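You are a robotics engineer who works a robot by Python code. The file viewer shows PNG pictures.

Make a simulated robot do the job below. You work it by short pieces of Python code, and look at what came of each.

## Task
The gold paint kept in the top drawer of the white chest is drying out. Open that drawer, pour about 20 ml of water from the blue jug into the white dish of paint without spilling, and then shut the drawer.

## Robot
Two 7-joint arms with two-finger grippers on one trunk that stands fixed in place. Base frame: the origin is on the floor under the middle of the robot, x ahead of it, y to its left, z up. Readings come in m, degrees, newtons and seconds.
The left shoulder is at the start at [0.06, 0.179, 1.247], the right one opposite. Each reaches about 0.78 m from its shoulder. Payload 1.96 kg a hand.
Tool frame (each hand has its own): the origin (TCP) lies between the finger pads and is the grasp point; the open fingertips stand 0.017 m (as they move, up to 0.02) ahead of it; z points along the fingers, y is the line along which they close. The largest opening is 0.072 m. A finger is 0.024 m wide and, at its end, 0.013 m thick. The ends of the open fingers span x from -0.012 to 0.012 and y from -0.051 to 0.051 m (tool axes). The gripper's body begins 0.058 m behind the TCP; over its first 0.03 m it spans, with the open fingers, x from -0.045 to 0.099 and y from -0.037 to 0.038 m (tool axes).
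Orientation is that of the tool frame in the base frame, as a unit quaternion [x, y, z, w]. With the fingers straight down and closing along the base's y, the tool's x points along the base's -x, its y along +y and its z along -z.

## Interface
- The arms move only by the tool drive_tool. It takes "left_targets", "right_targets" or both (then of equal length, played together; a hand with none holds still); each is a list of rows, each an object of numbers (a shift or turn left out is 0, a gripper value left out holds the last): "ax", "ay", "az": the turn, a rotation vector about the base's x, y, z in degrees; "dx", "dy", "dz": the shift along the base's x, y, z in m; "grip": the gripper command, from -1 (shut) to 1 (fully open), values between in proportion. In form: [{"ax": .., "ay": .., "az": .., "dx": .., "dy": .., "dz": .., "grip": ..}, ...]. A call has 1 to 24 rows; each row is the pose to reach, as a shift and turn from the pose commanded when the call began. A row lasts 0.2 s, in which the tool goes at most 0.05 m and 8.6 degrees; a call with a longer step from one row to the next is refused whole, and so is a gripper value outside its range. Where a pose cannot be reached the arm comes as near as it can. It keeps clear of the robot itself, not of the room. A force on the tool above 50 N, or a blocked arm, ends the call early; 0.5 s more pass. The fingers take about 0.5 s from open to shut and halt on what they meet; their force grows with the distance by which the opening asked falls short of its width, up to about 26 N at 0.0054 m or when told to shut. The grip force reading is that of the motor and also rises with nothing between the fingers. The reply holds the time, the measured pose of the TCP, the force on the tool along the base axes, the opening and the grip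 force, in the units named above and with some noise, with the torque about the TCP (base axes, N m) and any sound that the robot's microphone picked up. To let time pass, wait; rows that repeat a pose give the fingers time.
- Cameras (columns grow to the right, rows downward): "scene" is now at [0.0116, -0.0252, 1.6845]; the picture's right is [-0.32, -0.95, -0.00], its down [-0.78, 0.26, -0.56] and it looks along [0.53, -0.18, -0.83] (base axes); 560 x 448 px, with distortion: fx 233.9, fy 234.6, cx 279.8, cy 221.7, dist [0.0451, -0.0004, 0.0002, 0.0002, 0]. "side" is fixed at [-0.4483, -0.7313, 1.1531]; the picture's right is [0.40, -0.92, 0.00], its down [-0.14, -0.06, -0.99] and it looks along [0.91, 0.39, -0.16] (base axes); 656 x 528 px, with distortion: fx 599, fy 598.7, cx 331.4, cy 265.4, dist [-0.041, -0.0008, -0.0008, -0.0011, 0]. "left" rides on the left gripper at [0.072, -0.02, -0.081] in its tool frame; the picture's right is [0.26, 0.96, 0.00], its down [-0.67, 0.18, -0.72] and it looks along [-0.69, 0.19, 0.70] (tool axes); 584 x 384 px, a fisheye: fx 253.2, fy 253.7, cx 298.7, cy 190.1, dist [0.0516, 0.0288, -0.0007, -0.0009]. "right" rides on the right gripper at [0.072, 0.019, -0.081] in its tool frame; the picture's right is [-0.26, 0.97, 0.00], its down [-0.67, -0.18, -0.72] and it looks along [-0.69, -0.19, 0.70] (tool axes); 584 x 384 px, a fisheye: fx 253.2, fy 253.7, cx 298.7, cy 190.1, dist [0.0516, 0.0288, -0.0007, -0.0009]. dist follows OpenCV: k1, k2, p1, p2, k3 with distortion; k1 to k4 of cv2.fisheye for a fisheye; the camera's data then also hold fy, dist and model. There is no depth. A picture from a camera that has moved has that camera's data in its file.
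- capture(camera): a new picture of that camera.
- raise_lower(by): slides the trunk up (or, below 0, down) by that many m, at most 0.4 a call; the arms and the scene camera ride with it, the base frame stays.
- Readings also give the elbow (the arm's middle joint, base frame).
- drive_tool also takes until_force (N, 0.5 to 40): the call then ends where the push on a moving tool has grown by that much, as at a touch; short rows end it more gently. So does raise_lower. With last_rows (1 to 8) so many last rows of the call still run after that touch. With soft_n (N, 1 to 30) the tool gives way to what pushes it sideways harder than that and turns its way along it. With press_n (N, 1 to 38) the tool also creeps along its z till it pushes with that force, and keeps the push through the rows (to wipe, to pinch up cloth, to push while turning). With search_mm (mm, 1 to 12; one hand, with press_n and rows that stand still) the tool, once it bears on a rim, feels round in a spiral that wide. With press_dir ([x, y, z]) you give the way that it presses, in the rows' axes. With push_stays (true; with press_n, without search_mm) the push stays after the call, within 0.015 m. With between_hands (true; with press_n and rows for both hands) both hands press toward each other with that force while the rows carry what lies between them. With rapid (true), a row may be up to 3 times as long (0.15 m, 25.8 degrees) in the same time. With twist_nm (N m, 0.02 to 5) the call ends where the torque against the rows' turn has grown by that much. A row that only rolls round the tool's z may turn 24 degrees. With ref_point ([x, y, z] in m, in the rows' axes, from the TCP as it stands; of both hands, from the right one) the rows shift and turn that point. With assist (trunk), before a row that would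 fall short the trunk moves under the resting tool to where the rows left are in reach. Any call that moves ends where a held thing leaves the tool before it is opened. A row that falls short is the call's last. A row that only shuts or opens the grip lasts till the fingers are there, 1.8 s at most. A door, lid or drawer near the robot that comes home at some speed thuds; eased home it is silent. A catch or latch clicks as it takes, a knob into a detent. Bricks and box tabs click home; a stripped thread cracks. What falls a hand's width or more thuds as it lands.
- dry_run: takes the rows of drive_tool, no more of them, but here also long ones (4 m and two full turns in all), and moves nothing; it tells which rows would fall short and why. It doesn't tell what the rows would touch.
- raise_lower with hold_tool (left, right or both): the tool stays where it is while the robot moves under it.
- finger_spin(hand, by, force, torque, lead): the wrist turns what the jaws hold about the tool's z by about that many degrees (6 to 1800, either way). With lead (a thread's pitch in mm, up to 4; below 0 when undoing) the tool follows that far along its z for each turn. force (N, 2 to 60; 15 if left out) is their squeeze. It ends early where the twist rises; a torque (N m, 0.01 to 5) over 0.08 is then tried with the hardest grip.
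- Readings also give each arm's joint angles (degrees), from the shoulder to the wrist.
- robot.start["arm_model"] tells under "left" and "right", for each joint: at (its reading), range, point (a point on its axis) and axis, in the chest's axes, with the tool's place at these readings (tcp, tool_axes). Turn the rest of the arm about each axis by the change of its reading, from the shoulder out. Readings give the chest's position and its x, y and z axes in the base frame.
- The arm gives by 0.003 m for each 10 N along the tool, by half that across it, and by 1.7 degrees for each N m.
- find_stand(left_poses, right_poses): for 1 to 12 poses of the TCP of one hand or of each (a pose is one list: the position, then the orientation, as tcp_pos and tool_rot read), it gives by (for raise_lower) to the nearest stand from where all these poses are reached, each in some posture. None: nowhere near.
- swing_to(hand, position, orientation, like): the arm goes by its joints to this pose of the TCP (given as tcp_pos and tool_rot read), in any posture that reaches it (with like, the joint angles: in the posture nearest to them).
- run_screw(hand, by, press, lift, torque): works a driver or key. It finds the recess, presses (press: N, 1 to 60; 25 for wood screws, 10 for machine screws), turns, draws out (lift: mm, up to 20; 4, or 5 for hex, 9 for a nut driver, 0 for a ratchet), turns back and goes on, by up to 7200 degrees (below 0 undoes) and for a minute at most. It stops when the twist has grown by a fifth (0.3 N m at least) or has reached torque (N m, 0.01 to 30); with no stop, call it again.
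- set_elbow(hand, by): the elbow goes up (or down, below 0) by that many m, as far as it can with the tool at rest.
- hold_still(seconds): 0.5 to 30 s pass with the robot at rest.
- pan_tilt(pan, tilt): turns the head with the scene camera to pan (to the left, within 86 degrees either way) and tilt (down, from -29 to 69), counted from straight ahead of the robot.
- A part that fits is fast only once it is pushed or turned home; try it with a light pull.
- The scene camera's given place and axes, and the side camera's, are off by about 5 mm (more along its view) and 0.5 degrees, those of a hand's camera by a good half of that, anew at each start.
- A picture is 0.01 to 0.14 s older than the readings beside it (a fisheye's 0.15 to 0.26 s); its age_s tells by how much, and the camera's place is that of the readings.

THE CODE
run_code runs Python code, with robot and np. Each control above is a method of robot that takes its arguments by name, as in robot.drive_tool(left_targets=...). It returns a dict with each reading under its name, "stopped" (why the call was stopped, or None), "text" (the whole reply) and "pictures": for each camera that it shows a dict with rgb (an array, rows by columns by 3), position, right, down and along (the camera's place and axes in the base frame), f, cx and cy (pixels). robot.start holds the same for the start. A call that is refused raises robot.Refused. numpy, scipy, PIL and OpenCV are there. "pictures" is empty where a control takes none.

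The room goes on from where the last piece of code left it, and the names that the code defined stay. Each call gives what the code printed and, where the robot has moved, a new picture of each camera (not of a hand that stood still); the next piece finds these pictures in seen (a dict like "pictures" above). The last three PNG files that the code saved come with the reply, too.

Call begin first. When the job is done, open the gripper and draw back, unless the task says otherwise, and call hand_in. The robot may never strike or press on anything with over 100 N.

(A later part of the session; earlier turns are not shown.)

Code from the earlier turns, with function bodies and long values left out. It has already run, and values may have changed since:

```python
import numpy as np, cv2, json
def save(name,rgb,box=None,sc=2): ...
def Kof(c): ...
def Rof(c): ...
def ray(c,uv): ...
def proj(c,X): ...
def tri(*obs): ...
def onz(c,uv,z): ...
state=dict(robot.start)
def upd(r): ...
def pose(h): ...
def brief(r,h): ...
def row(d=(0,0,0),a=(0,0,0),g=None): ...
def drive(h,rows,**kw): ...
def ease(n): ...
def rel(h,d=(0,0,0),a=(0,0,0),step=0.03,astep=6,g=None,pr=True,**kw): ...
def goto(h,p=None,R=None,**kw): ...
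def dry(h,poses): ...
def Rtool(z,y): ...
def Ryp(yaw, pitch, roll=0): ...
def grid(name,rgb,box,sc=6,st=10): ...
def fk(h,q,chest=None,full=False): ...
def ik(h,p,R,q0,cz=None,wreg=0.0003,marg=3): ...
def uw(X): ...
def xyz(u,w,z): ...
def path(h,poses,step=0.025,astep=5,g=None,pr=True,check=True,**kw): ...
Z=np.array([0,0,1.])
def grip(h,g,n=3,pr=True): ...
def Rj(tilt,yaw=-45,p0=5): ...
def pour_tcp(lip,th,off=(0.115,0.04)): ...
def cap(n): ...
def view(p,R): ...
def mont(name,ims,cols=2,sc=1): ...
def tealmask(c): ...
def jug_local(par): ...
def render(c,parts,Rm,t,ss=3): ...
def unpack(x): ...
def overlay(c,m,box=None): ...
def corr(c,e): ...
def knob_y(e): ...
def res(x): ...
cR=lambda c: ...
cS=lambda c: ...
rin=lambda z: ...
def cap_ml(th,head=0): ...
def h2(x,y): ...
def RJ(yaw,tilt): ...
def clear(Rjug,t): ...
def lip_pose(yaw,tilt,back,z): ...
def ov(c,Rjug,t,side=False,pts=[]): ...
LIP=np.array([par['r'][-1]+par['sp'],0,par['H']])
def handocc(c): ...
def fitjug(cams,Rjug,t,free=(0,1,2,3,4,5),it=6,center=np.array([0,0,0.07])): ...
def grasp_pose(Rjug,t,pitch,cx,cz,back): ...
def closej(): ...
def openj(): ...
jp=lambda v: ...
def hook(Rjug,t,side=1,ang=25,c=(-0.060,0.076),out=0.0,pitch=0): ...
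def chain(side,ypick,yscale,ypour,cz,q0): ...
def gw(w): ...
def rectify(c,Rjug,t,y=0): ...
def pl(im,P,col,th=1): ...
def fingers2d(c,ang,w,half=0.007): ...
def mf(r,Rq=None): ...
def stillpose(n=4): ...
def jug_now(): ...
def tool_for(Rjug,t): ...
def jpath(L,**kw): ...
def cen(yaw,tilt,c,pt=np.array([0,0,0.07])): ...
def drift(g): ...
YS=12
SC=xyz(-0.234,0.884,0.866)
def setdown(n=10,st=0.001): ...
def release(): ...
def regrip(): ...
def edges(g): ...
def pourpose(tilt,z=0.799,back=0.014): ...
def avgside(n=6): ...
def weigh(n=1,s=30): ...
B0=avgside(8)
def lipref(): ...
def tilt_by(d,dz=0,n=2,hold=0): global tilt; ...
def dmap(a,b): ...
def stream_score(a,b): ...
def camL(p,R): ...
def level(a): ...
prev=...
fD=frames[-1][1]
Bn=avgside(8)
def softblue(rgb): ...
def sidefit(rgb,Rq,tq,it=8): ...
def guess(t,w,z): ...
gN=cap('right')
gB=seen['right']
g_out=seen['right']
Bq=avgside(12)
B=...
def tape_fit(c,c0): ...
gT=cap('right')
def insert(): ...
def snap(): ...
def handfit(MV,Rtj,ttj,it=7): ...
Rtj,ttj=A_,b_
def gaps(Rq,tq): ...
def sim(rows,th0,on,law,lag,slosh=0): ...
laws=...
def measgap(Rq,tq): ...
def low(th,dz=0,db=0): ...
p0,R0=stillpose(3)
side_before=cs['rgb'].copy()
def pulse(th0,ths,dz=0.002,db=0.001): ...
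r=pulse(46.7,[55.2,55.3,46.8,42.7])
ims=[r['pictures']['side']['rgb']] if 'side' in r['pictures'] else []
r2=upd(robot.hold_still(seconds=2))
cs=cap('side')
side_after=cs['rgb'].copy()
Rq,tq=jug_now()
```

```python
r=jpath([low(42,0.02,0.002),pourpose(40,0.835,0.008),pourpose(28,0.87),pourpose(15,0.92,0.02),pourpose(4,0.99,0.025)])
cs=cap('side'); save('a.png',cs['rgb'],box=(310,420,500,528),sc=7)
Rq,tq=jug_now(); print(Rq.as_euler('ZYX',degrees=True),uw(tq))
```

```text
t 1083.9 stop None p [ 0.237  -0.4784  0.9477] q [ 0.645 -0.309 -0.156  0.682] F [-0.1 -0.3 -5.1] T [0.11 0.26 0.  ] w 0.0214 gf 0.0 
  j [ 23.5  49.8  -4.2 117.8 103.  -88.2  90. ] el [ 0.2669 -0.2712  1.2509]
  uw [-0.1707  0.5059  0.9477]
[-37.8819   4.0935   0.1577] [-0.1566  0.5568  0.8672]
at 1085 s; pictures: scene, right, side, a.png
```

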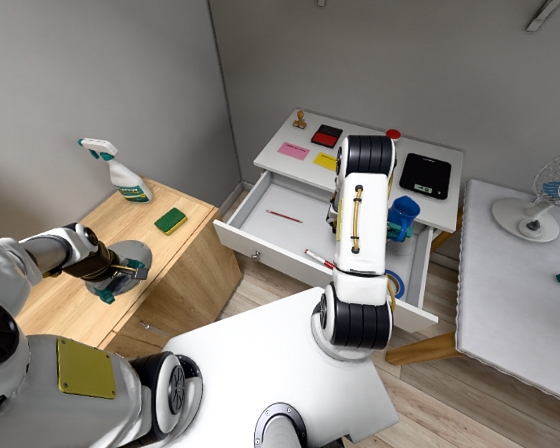

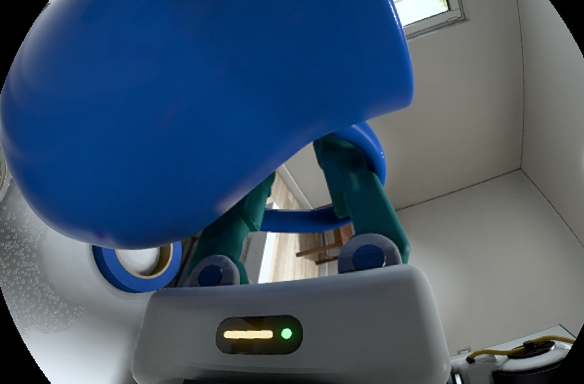

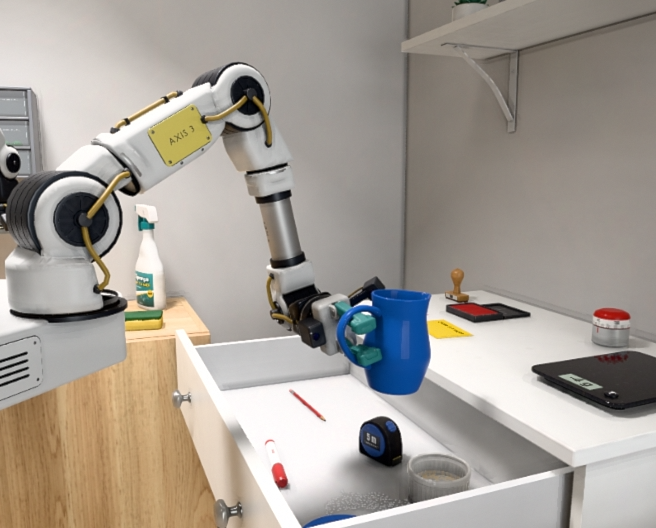

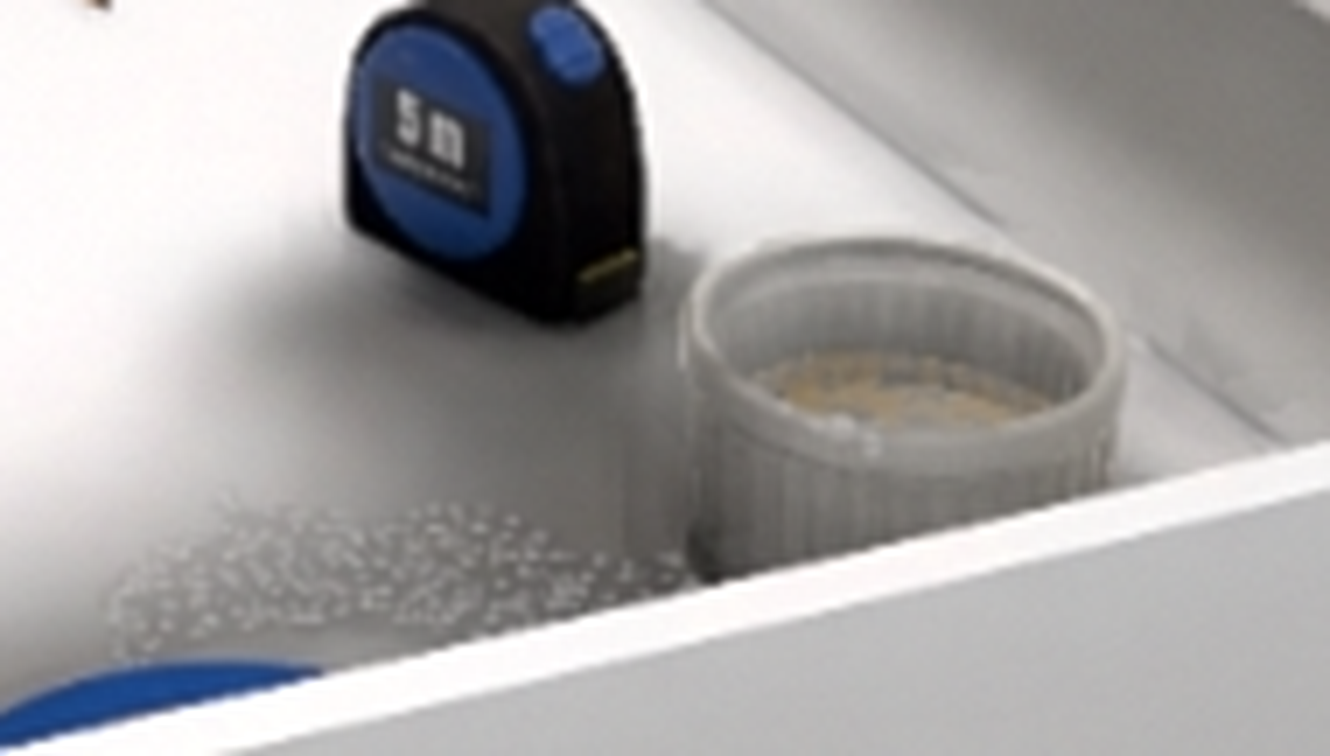

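```python
side_pulse1=cs['rgb'].copy()
r=jpath([(RJ(-25,0),xyz(-0.15,0.62,0.897)),(RJ(0,0),xyz(-0.18,0.74,0.897)),(RJ(YS,0),SC+Z*0.03),(RJ(YS,0),SC+Z*0.008)])
Rq,tq=jug_now(); print(Rq.as_euler('ZYX',degrees=True),uw(tq))
cs=cap('side'); save('a.png',ov(cs,Rq,tq,True),box=(456,230,656,430),sc=4)
```

```text
t 1103.3 stop None p [ 0.405  -0.8116  0.9482] q [ 0.713 -0.034  0.169  0.679] F [-0.6 -0.4 -4.3] T [-0.14  0.26  0.02] w 0.0214 gf 0.0 
  j [ 48.1  80.6 -16.8  47.9  45.8 -37.9  86.7] el [ 0.2337 -0.388   1.1148]
  uw [-0.2875  0.8603  0.9482]
[11.7568  0.1025 -0.0004] [-0.2352  0.8857  0.8715]
at 1104 s; pictures: scene, right, side, a.png
```

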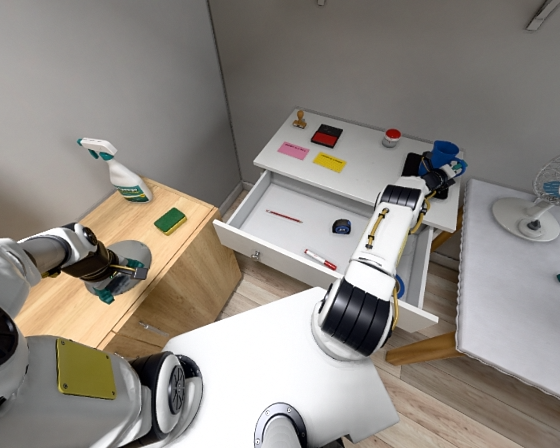

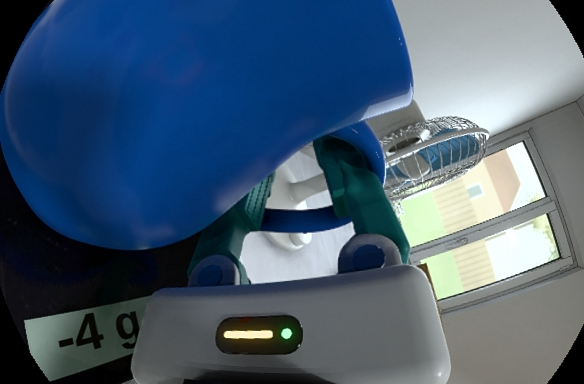

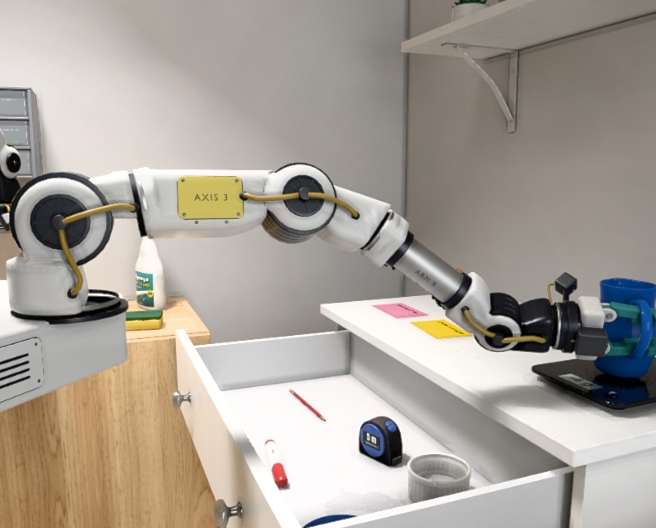

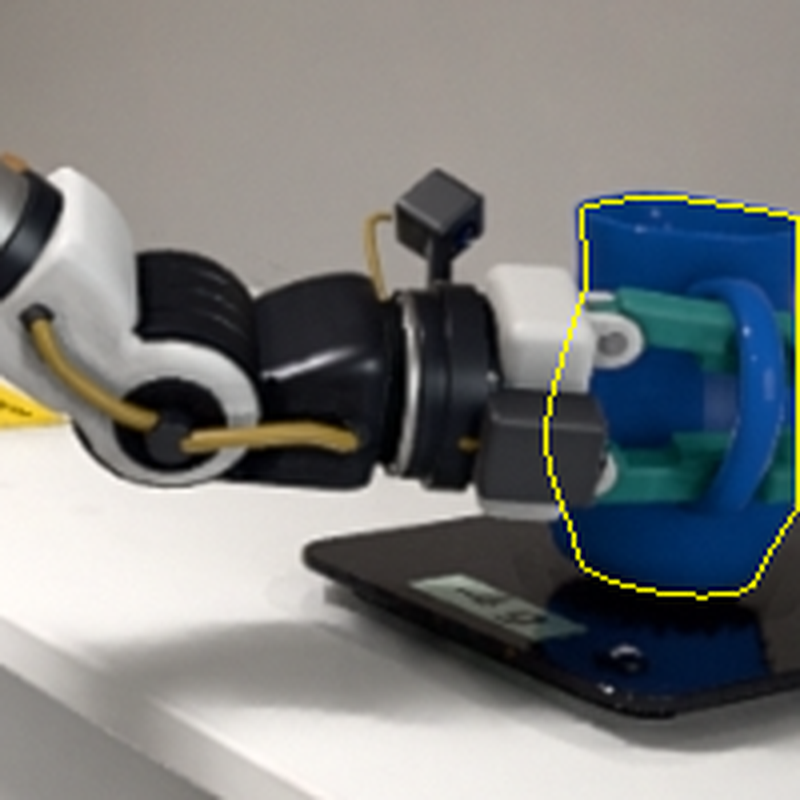

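```python
mont('a.png',[i[365:400,550:615] for i in [side_before,side_after,side_pulse1,cs['rgb']]],cols=2,sc=10)
ims=[]
for i in range(4):
    r=upd(robot.hold_still(seconds=3)); print(r['time'],r['right_mean force']); ims.append(cap('right')['rgb'][280:384,10:170])
mont('b.png',ims,cols=2,sc=3)
```

```text
1109.2 [-0.07, 0.04, -5.0]
1113.2 [0.07, 0.07, -5.06]
1117.2 [-0.12, -0.13, -5.21]
1121.1 [-0.12, -0.21, -5.25]
at 1122 s; pictures: scene, side, a.png, b.png
```

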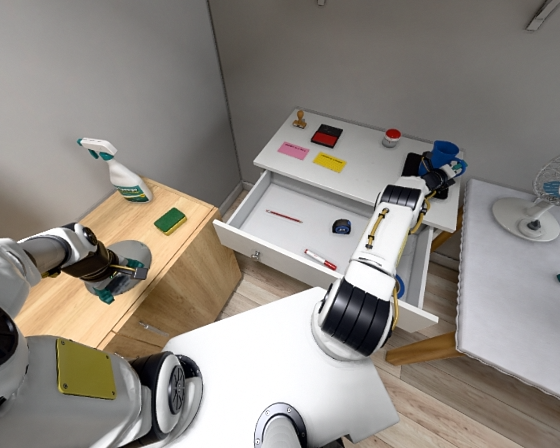

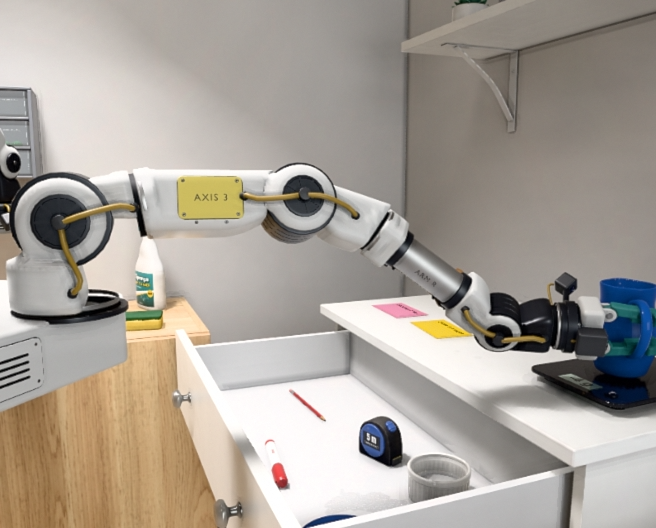

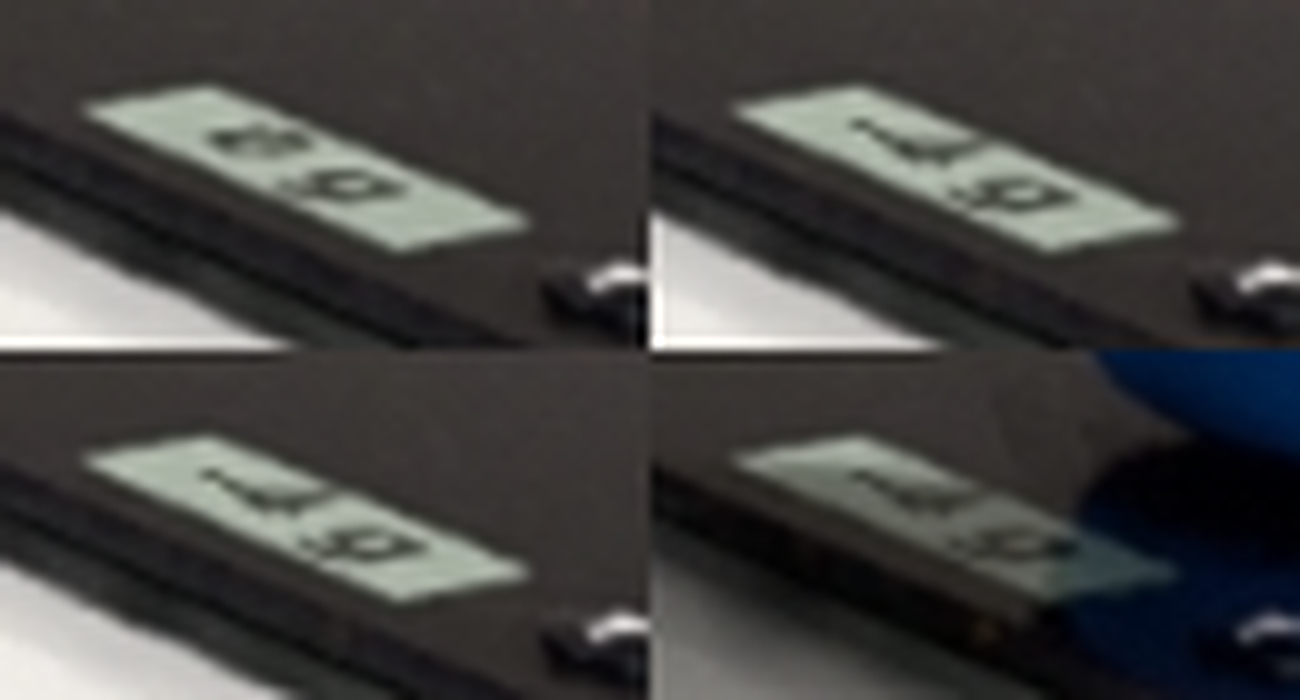

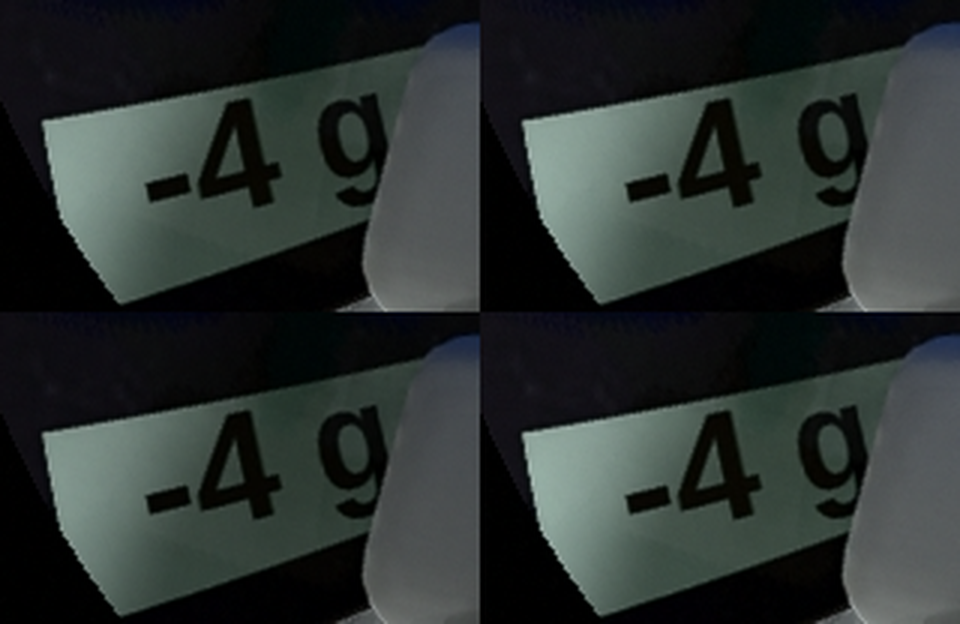

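```python
jpath([(RJ(YS,0),SC+Z*0.005)],step=0.001)
setdown(12); release()
cr=cap('right'); save('a.png',cr['rgb'],sc=2)
```

```text
t 1125.1 stop None p [ 0.4033 -0.8102  0.9473] q [ 0.713 -0.033  0.17   0.679] F [ 0.4  0.6 -5.5] T [-0.09  0.28  0.  ] w 0.0214 gf 0.0 
  j [ 48.   80.3 -16.8  48.6  45.3 -38.2  87.3] el [ 0.2311 -0.3852  1.1147]
  uw [-0.2877  0.8581  0.9473]
   0 [-0.01  0.12 -5.28] [-0.2343  0.8846  0.8707]
   1 [-0.03  0.09 -5.08] [-0.2347  0.8838  0.8693]
   2 [ 0.07  0.07 -4.97] [-0.2347  0.8838  0.8694]
   3 [ 0.02  0.21 -5.23] [-0.2346  0.8841  0.8677]
   4 [ 0.04  0.29 -5.16] [-0.2352  0.8848  0.868 ]
   5 [ 0.03  0.11 -4.97] [-0.2334  0.884   0.8653]
   6 [ 0.29 -0.18 -4.8 ] [-0.2341  0.884   0.8648]
   7 [-0.34 -0.29 -3.42] [-0.2337  0.8844  0.8648]
   8 [ 1.07 -1.42  0.34] [-0.2338  0.8844  0.8647]
free? [0.17, 0.04, 0.13] 0.0096
at 1145 s; pictures: scene, right, side, a.png
```

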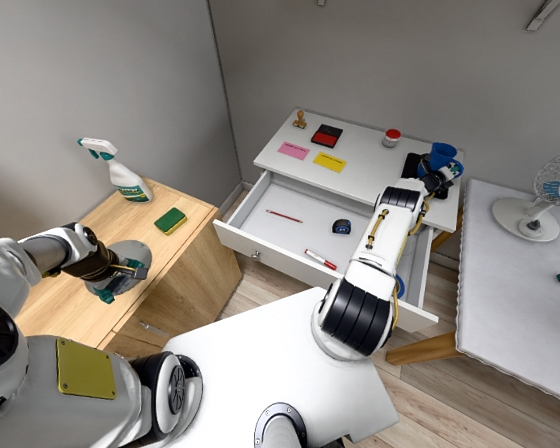

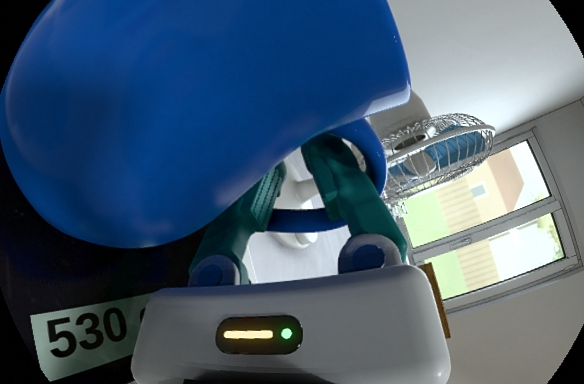

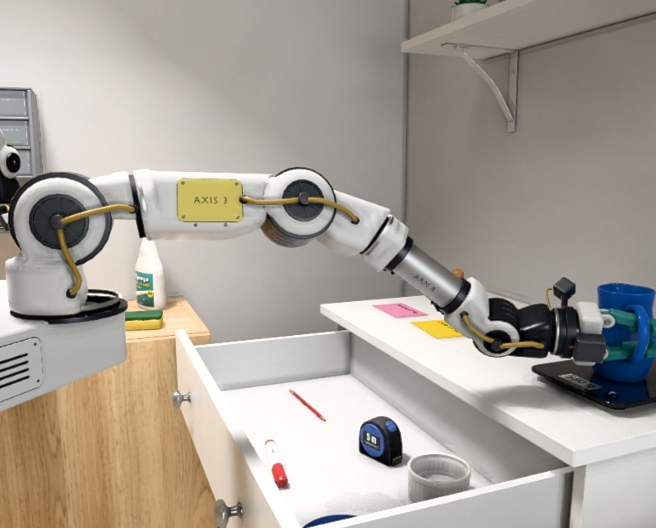

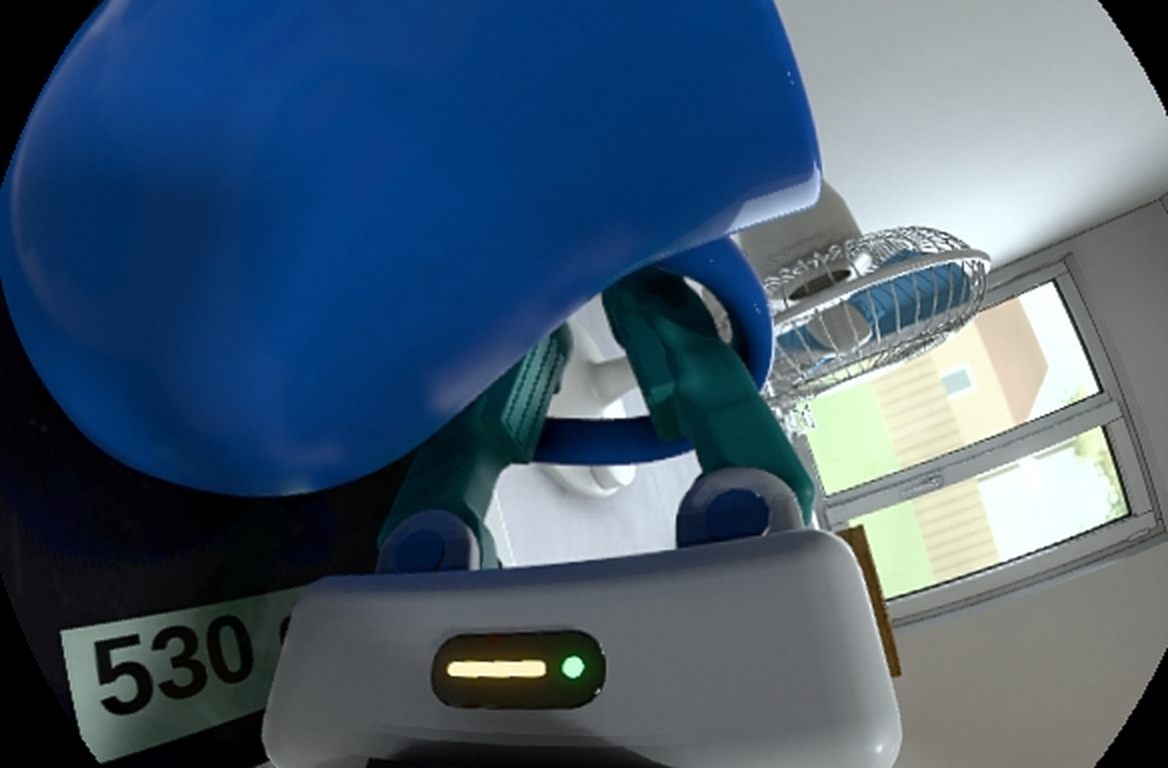

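```python
ims=[]
for i in range(3):
    r=upd(robot.hold_still(seconds=10)); print(r['time'],r['right_mean force']); ims.append(cap('right')['rgb'][280:384,10:170])
mont('b.png',ims,cols=3,sc=2)
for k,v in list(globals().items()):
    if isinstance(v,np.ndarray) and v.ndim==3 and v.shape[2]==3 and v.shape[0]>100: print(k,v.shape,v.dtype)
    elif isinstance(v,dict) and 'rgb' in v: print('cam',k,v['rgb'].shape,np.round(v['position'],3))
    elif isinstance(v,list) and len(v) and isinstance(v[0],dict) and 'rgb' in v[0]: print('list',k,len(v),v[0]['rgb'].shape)
```

```text
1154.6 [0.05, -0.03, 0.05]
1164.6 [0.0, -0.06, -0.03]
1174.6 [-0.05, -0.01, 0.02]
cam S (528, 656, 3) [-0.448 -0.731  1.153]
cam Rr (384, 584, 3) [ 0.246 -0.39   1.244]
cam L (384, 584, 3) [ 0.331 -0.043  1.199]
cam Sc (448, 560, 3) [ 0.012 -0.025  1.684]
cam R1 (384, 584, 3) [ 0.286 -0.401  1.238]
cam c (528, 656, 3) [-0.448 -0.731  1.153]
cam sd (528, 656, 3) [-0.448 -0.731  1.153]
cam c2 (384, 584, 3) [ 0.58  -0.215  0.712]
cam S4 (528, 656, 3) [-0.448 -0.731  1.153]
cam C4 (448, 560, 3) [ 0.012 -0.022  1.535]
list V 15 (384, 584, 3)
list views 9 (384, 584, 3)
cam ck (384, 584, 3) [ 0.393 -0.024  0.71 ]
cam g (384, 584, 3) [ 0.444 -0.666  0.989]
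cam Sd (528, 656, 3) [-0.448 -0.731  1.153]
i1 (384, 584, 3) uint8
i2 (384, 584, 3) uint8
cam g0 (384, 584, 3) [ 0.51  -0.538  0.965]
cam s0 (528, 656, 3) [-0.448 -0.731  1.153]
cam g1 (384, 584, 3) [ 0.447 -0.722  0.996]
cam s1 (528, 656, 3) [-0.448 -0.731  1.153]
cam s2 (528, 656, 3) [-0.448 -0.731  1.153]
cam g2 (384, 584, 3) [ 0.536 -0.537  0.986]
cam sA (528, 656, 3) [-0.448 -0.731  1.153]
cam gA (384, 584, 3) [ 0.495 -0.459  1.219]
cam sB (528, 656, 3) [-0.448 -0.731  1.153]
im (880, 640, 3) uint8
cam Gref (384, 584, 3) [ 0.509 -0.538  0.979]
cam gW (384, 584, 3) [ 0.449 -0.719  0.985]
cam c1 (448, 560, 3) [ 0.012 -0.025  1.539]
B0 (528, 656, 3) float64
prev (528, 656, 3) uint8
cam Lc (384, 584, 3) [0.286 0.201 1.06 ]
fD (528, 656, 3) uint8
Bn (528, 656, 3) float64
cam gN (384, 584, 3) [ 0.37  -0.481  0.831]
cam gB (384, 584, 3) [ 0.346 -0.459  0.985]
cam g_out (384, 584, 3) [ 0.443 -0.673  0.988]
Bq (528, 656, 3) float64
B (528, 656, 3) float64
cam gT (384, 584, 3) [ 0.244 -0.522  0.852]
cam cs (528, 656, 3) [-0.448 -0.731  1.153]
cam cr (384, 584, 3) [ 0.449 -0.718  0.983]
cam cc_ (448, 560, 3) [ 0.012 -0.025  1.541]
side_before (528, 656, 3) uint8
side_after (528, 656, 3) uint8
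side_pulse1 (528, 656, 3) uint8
at 1175 s; pictures: scene, side, b.png
```

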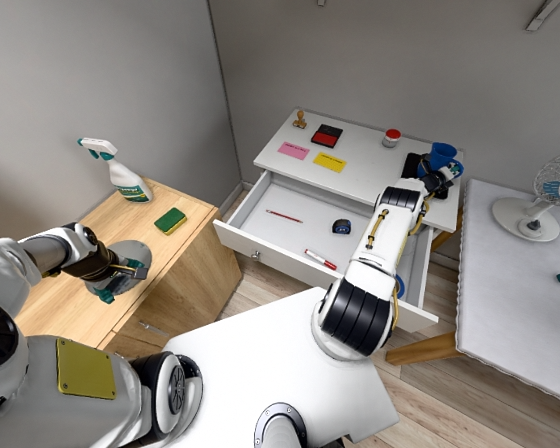

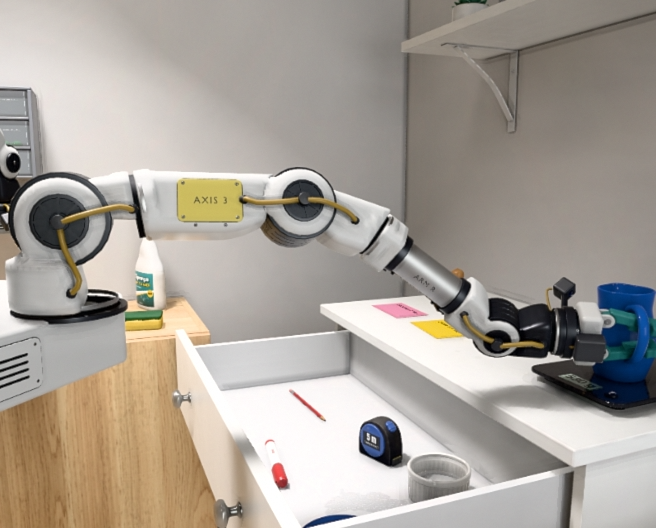

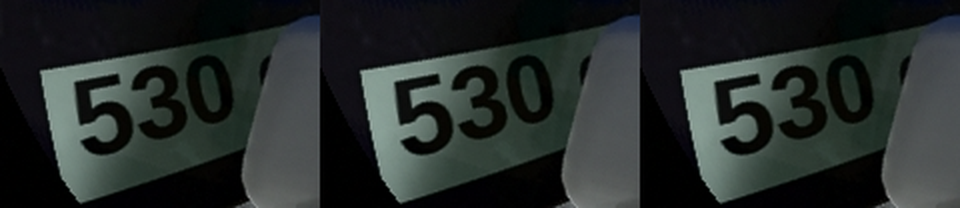

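```python
Bp1=avgside(8)
def enh(a,lo=120,hi=250): return np.clip((np.asarray(a,float)-lo)/(hi-lo)*255,0,255).astype(np.uint8)
L_=[B0,Bn,Bq,B,Bp1,fD]
mont('a.png',[enh(i[445:528,310:480],90,255) for i in L_],cols=2,sc=4.5)
mont('b.png',[np.asarray(i[365:400,550:615]).astype(np.uint8) for i in L_+[prev]],cols=4,sc=5)
mont('c.png',[gN['rgb'],gB['rgb'],gT['rgb'],g_out['rgb']],cols=2,sc=1.3)
```

```text
at 1179 s; pictures: scene, side, a.png, b.png, c.png
```

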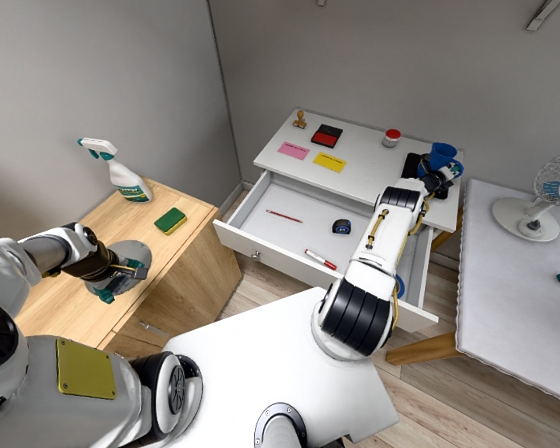

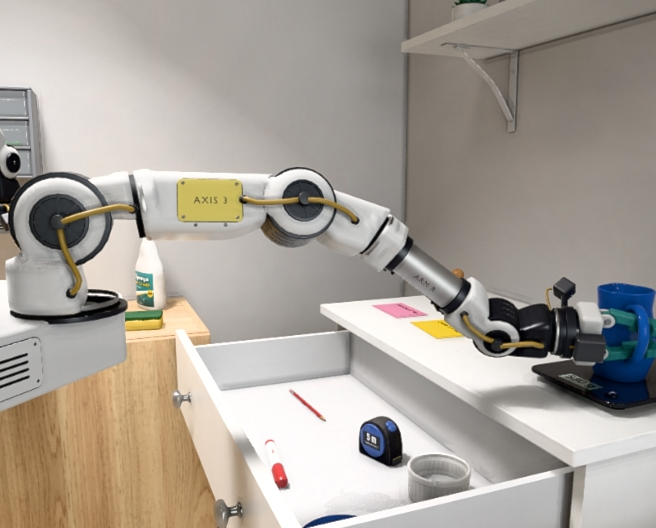

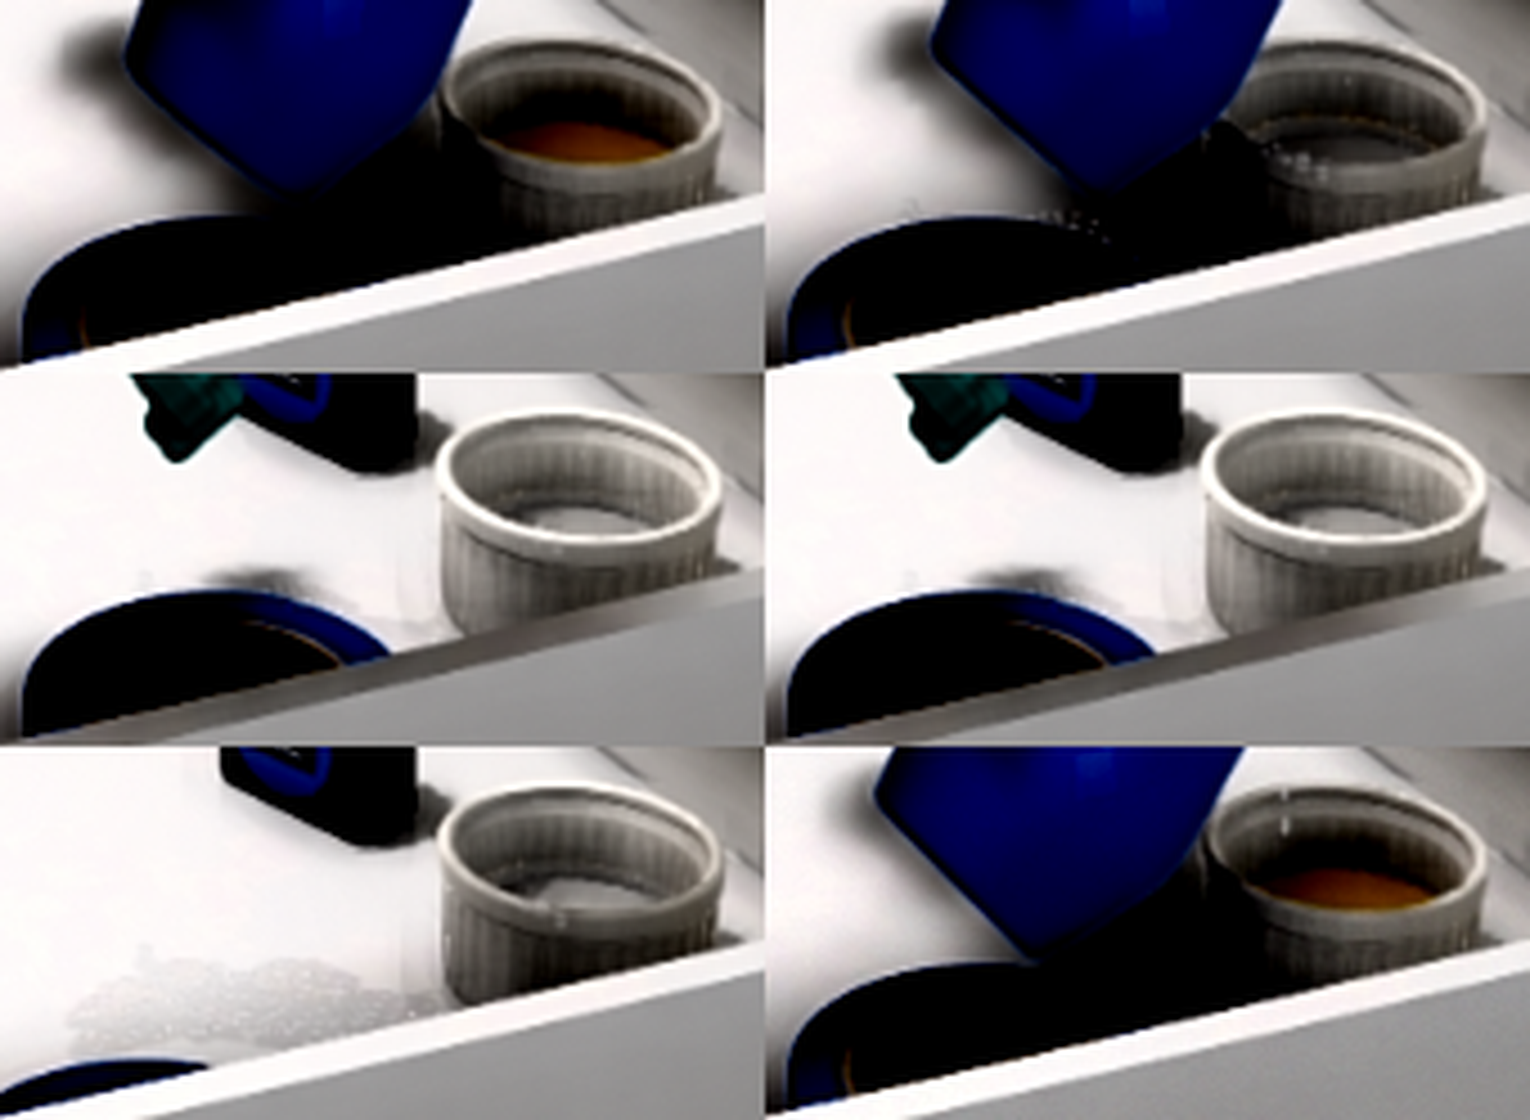

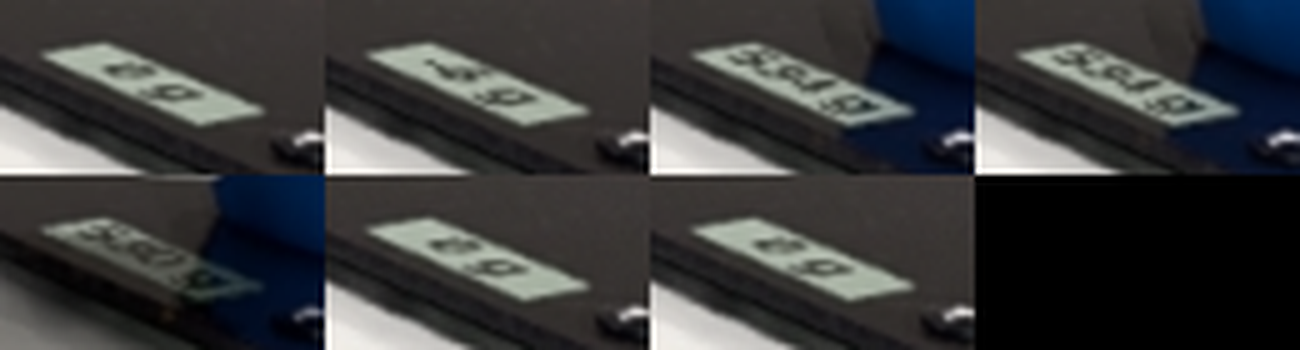

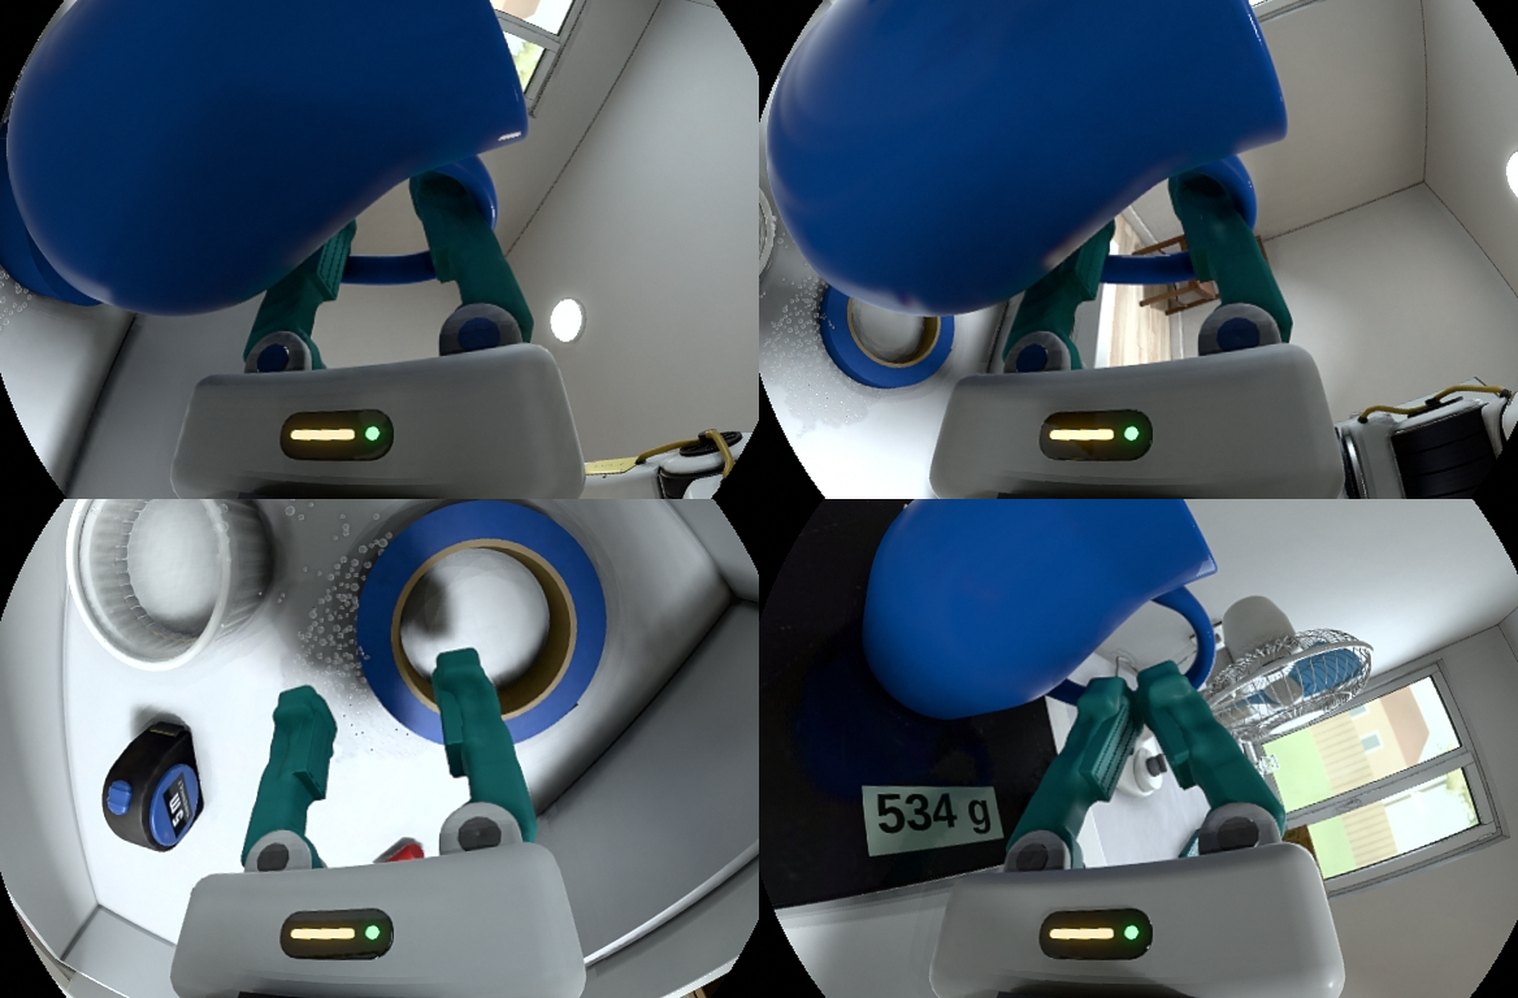

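```python
regrip()
r=drive('right',[row(Z*0.001*i) for i in range(1,15)]); brief(r,'right')
r=upd(robot.hold_still(seconds=2)); print(r['right_mean force'],r['right_width'])
cr=cap('right'); Rq,tq=jug_now(); save('a.png',ov(cr,Rq,tq),sc=2)
```

```text
   0.014 0.0136 [-0.22, -0.04, 0.05] None
   0.0175 0.0173 [0.11, 0.04, 0.57] None
   0.021 0.0195 [-0.8, -0.32, 2.5] None
   0.0245 0.0195 [-0.47, 1.13, 2.21] None
   0.0285 0.0203 [-1.12, -0.61, 2.54] None
t 1200.7 stop None p [ 0.404  -0.8089  0.954 ] q [ 0.713 -0.033  0.173  0.678] F [-0.2  0.7 -5.3] T [-0.06  0.29 -0.05] w 0.0203 gf 0.0 
  j [ 47.9  79.  -16.6  50.1  44.4 -38.   88.1] el [ 0.2342 -0.388   1.1228]
[0.01, -0.21, -5.12] 0.0203
at 1204 s; pictures: scene, right, side, a.png
```

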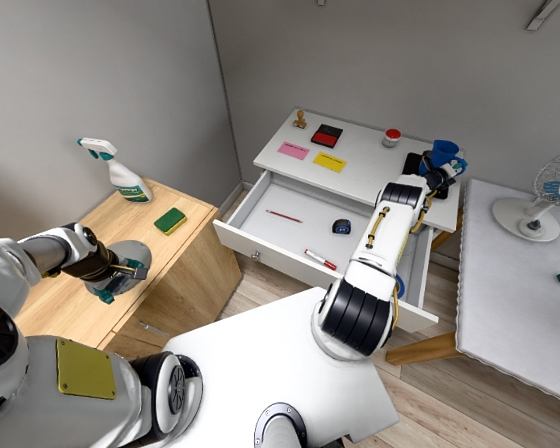

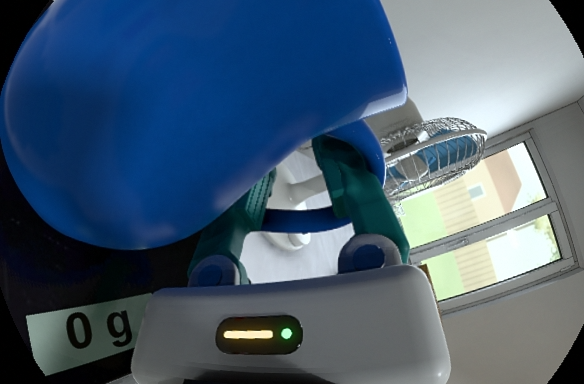

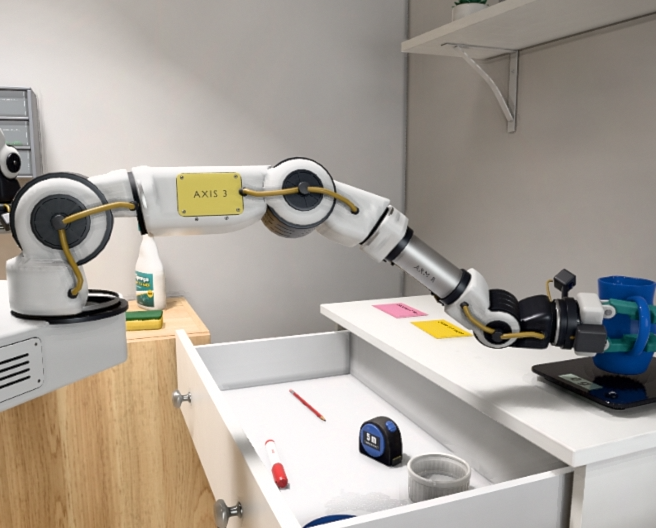

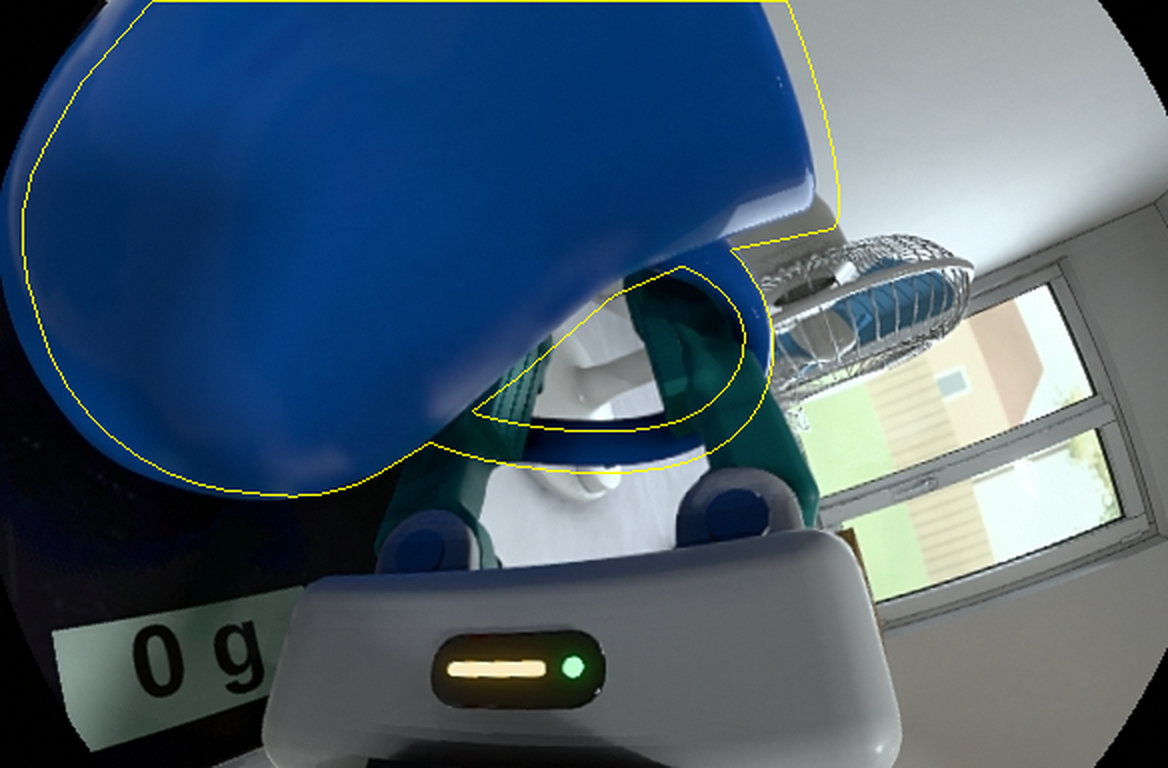

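```python
MV=[]
r=jpath([(RJ(YS,0),SC+Z*0.032),(RJ(0,0),xyz(-0.18,0.74,0.899))]); snap()
r=jpath([(RJ(-25,0),xyz(-0.15,0.62,0.899))]); snap()
r=jpath([pourpose(4,0.99,0.025)]); snap()
r=jpath([pourpose(15,0.93,0.02),pourpose(28,0.88,0.014)]); snap()
r=jpath([pourpose(40,0.85,0.008)]); snap()
Rtj_old,ttj_old=Rtj,ttj.copy()
A,b=handfit(MV[1:],Rtj,ttj)
mont('a.png',[ov(c,Rt*A,pt+Rt.apply(b),True)[260:500,300:560] for c,pt,Rt in MV[1:]],cols=2,sc=2.5)
c,pt,Rt=MV[-1]; Rq=Rt*A; tq=pt+Rt.apply(b); print(Rq.as_euler('ZYX',degrees=True),uw(tq+Rq.apply(LIP)),sidefit(c['rgb'],Rq,tq))
```

```text
t 1214.0 stop None p [ 0.3379 -0.6593  0.9749] q [ 0.706 -0.105  0.099  0.693] F [-1.1 -0.3 -5.2] T [-0.03  0.34  0.  ] w 0.0203 gf 0.1 
  j [ 32.7  52.7 -15.8 102.2  54.1 -62.8  93.9] el [ 0.2516 -0.3124  1.2413]
  uw [-0.2273  0.7051  0.9749]
t 1224.3 stop None p [ 0.2783 -0.5257  0.9776] q [ 0.666 -0.258 -0.054  0.698] F [ 0.1  0.4 -6.3] T [0.11 0.24 0.01] w 0.0203 gf 0.1 
  j [ 24.1  45.5  -6.9 116.8  88.7 -83.2  89.2] el [ 0.2567 -0.2746  1.2682]
  uw [-0.1749  0.5685  0.9776]
t 1231.2 stop None p [ 0.2349 -0.479   0.9464] q [ 0.64  -0.313 -0.157  0.684] F [ 0.1 -0.3 -4.6] T [0.12 0.23 0.  ] w 0.0203 gf 0.0 
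  j [ 24.1  50.4  -3.8 117.6 103.  -88.9  90.8] el [ 0.2674 -0.2739  1.248 ]
  uw [-0.1726  0.5048  0.9464]
t 1239.2 stop None p [ 0.2369 -0.4817  0.8836] q [ 0.691 -0.173 -0.298  0.635] F [ 0.3  1.1 -5. ] T [0.11 0.16 0.  ] w 0.0213 gf 0.0 
  j [ 25.6  63.4  -2.3 108.7 102.8 -88.8  70.8] el [ 0.2895 -0.2902  1.1941]
  uw [-0.1731  0.5081  0.8836]
t 1245.6 stop None p [ 0.2457 -0.4883  0.8795] q [ 0.703 -0.099 -0.364  0.602] F [ 0.3 -0.7 -5. ] T [0.04 0.11 0.01] w 0.0213 gf 0.1 
  j [ 26.3  65.2  -2.  105.5 102.2 -89.6  57.4] el [ 0.2945 -0.2932  1.1853]
  uw [-0.1715  0.519   0.8795]
shift [ 0.0025 -0.0021 -0.002 ] rot [-0.9588  0.799  -0.5218] 198.4484916346413
[-38.7913  40.7034  -1.5397] [-0.1473  0.6317  0.847 ] (np.float64(41.16496761906927), array([-0.1471,  0.6329,  0.845 ]), np.float64(47.04700957276081))
at 1249 s; pictures: scene, right, side, a.png
```

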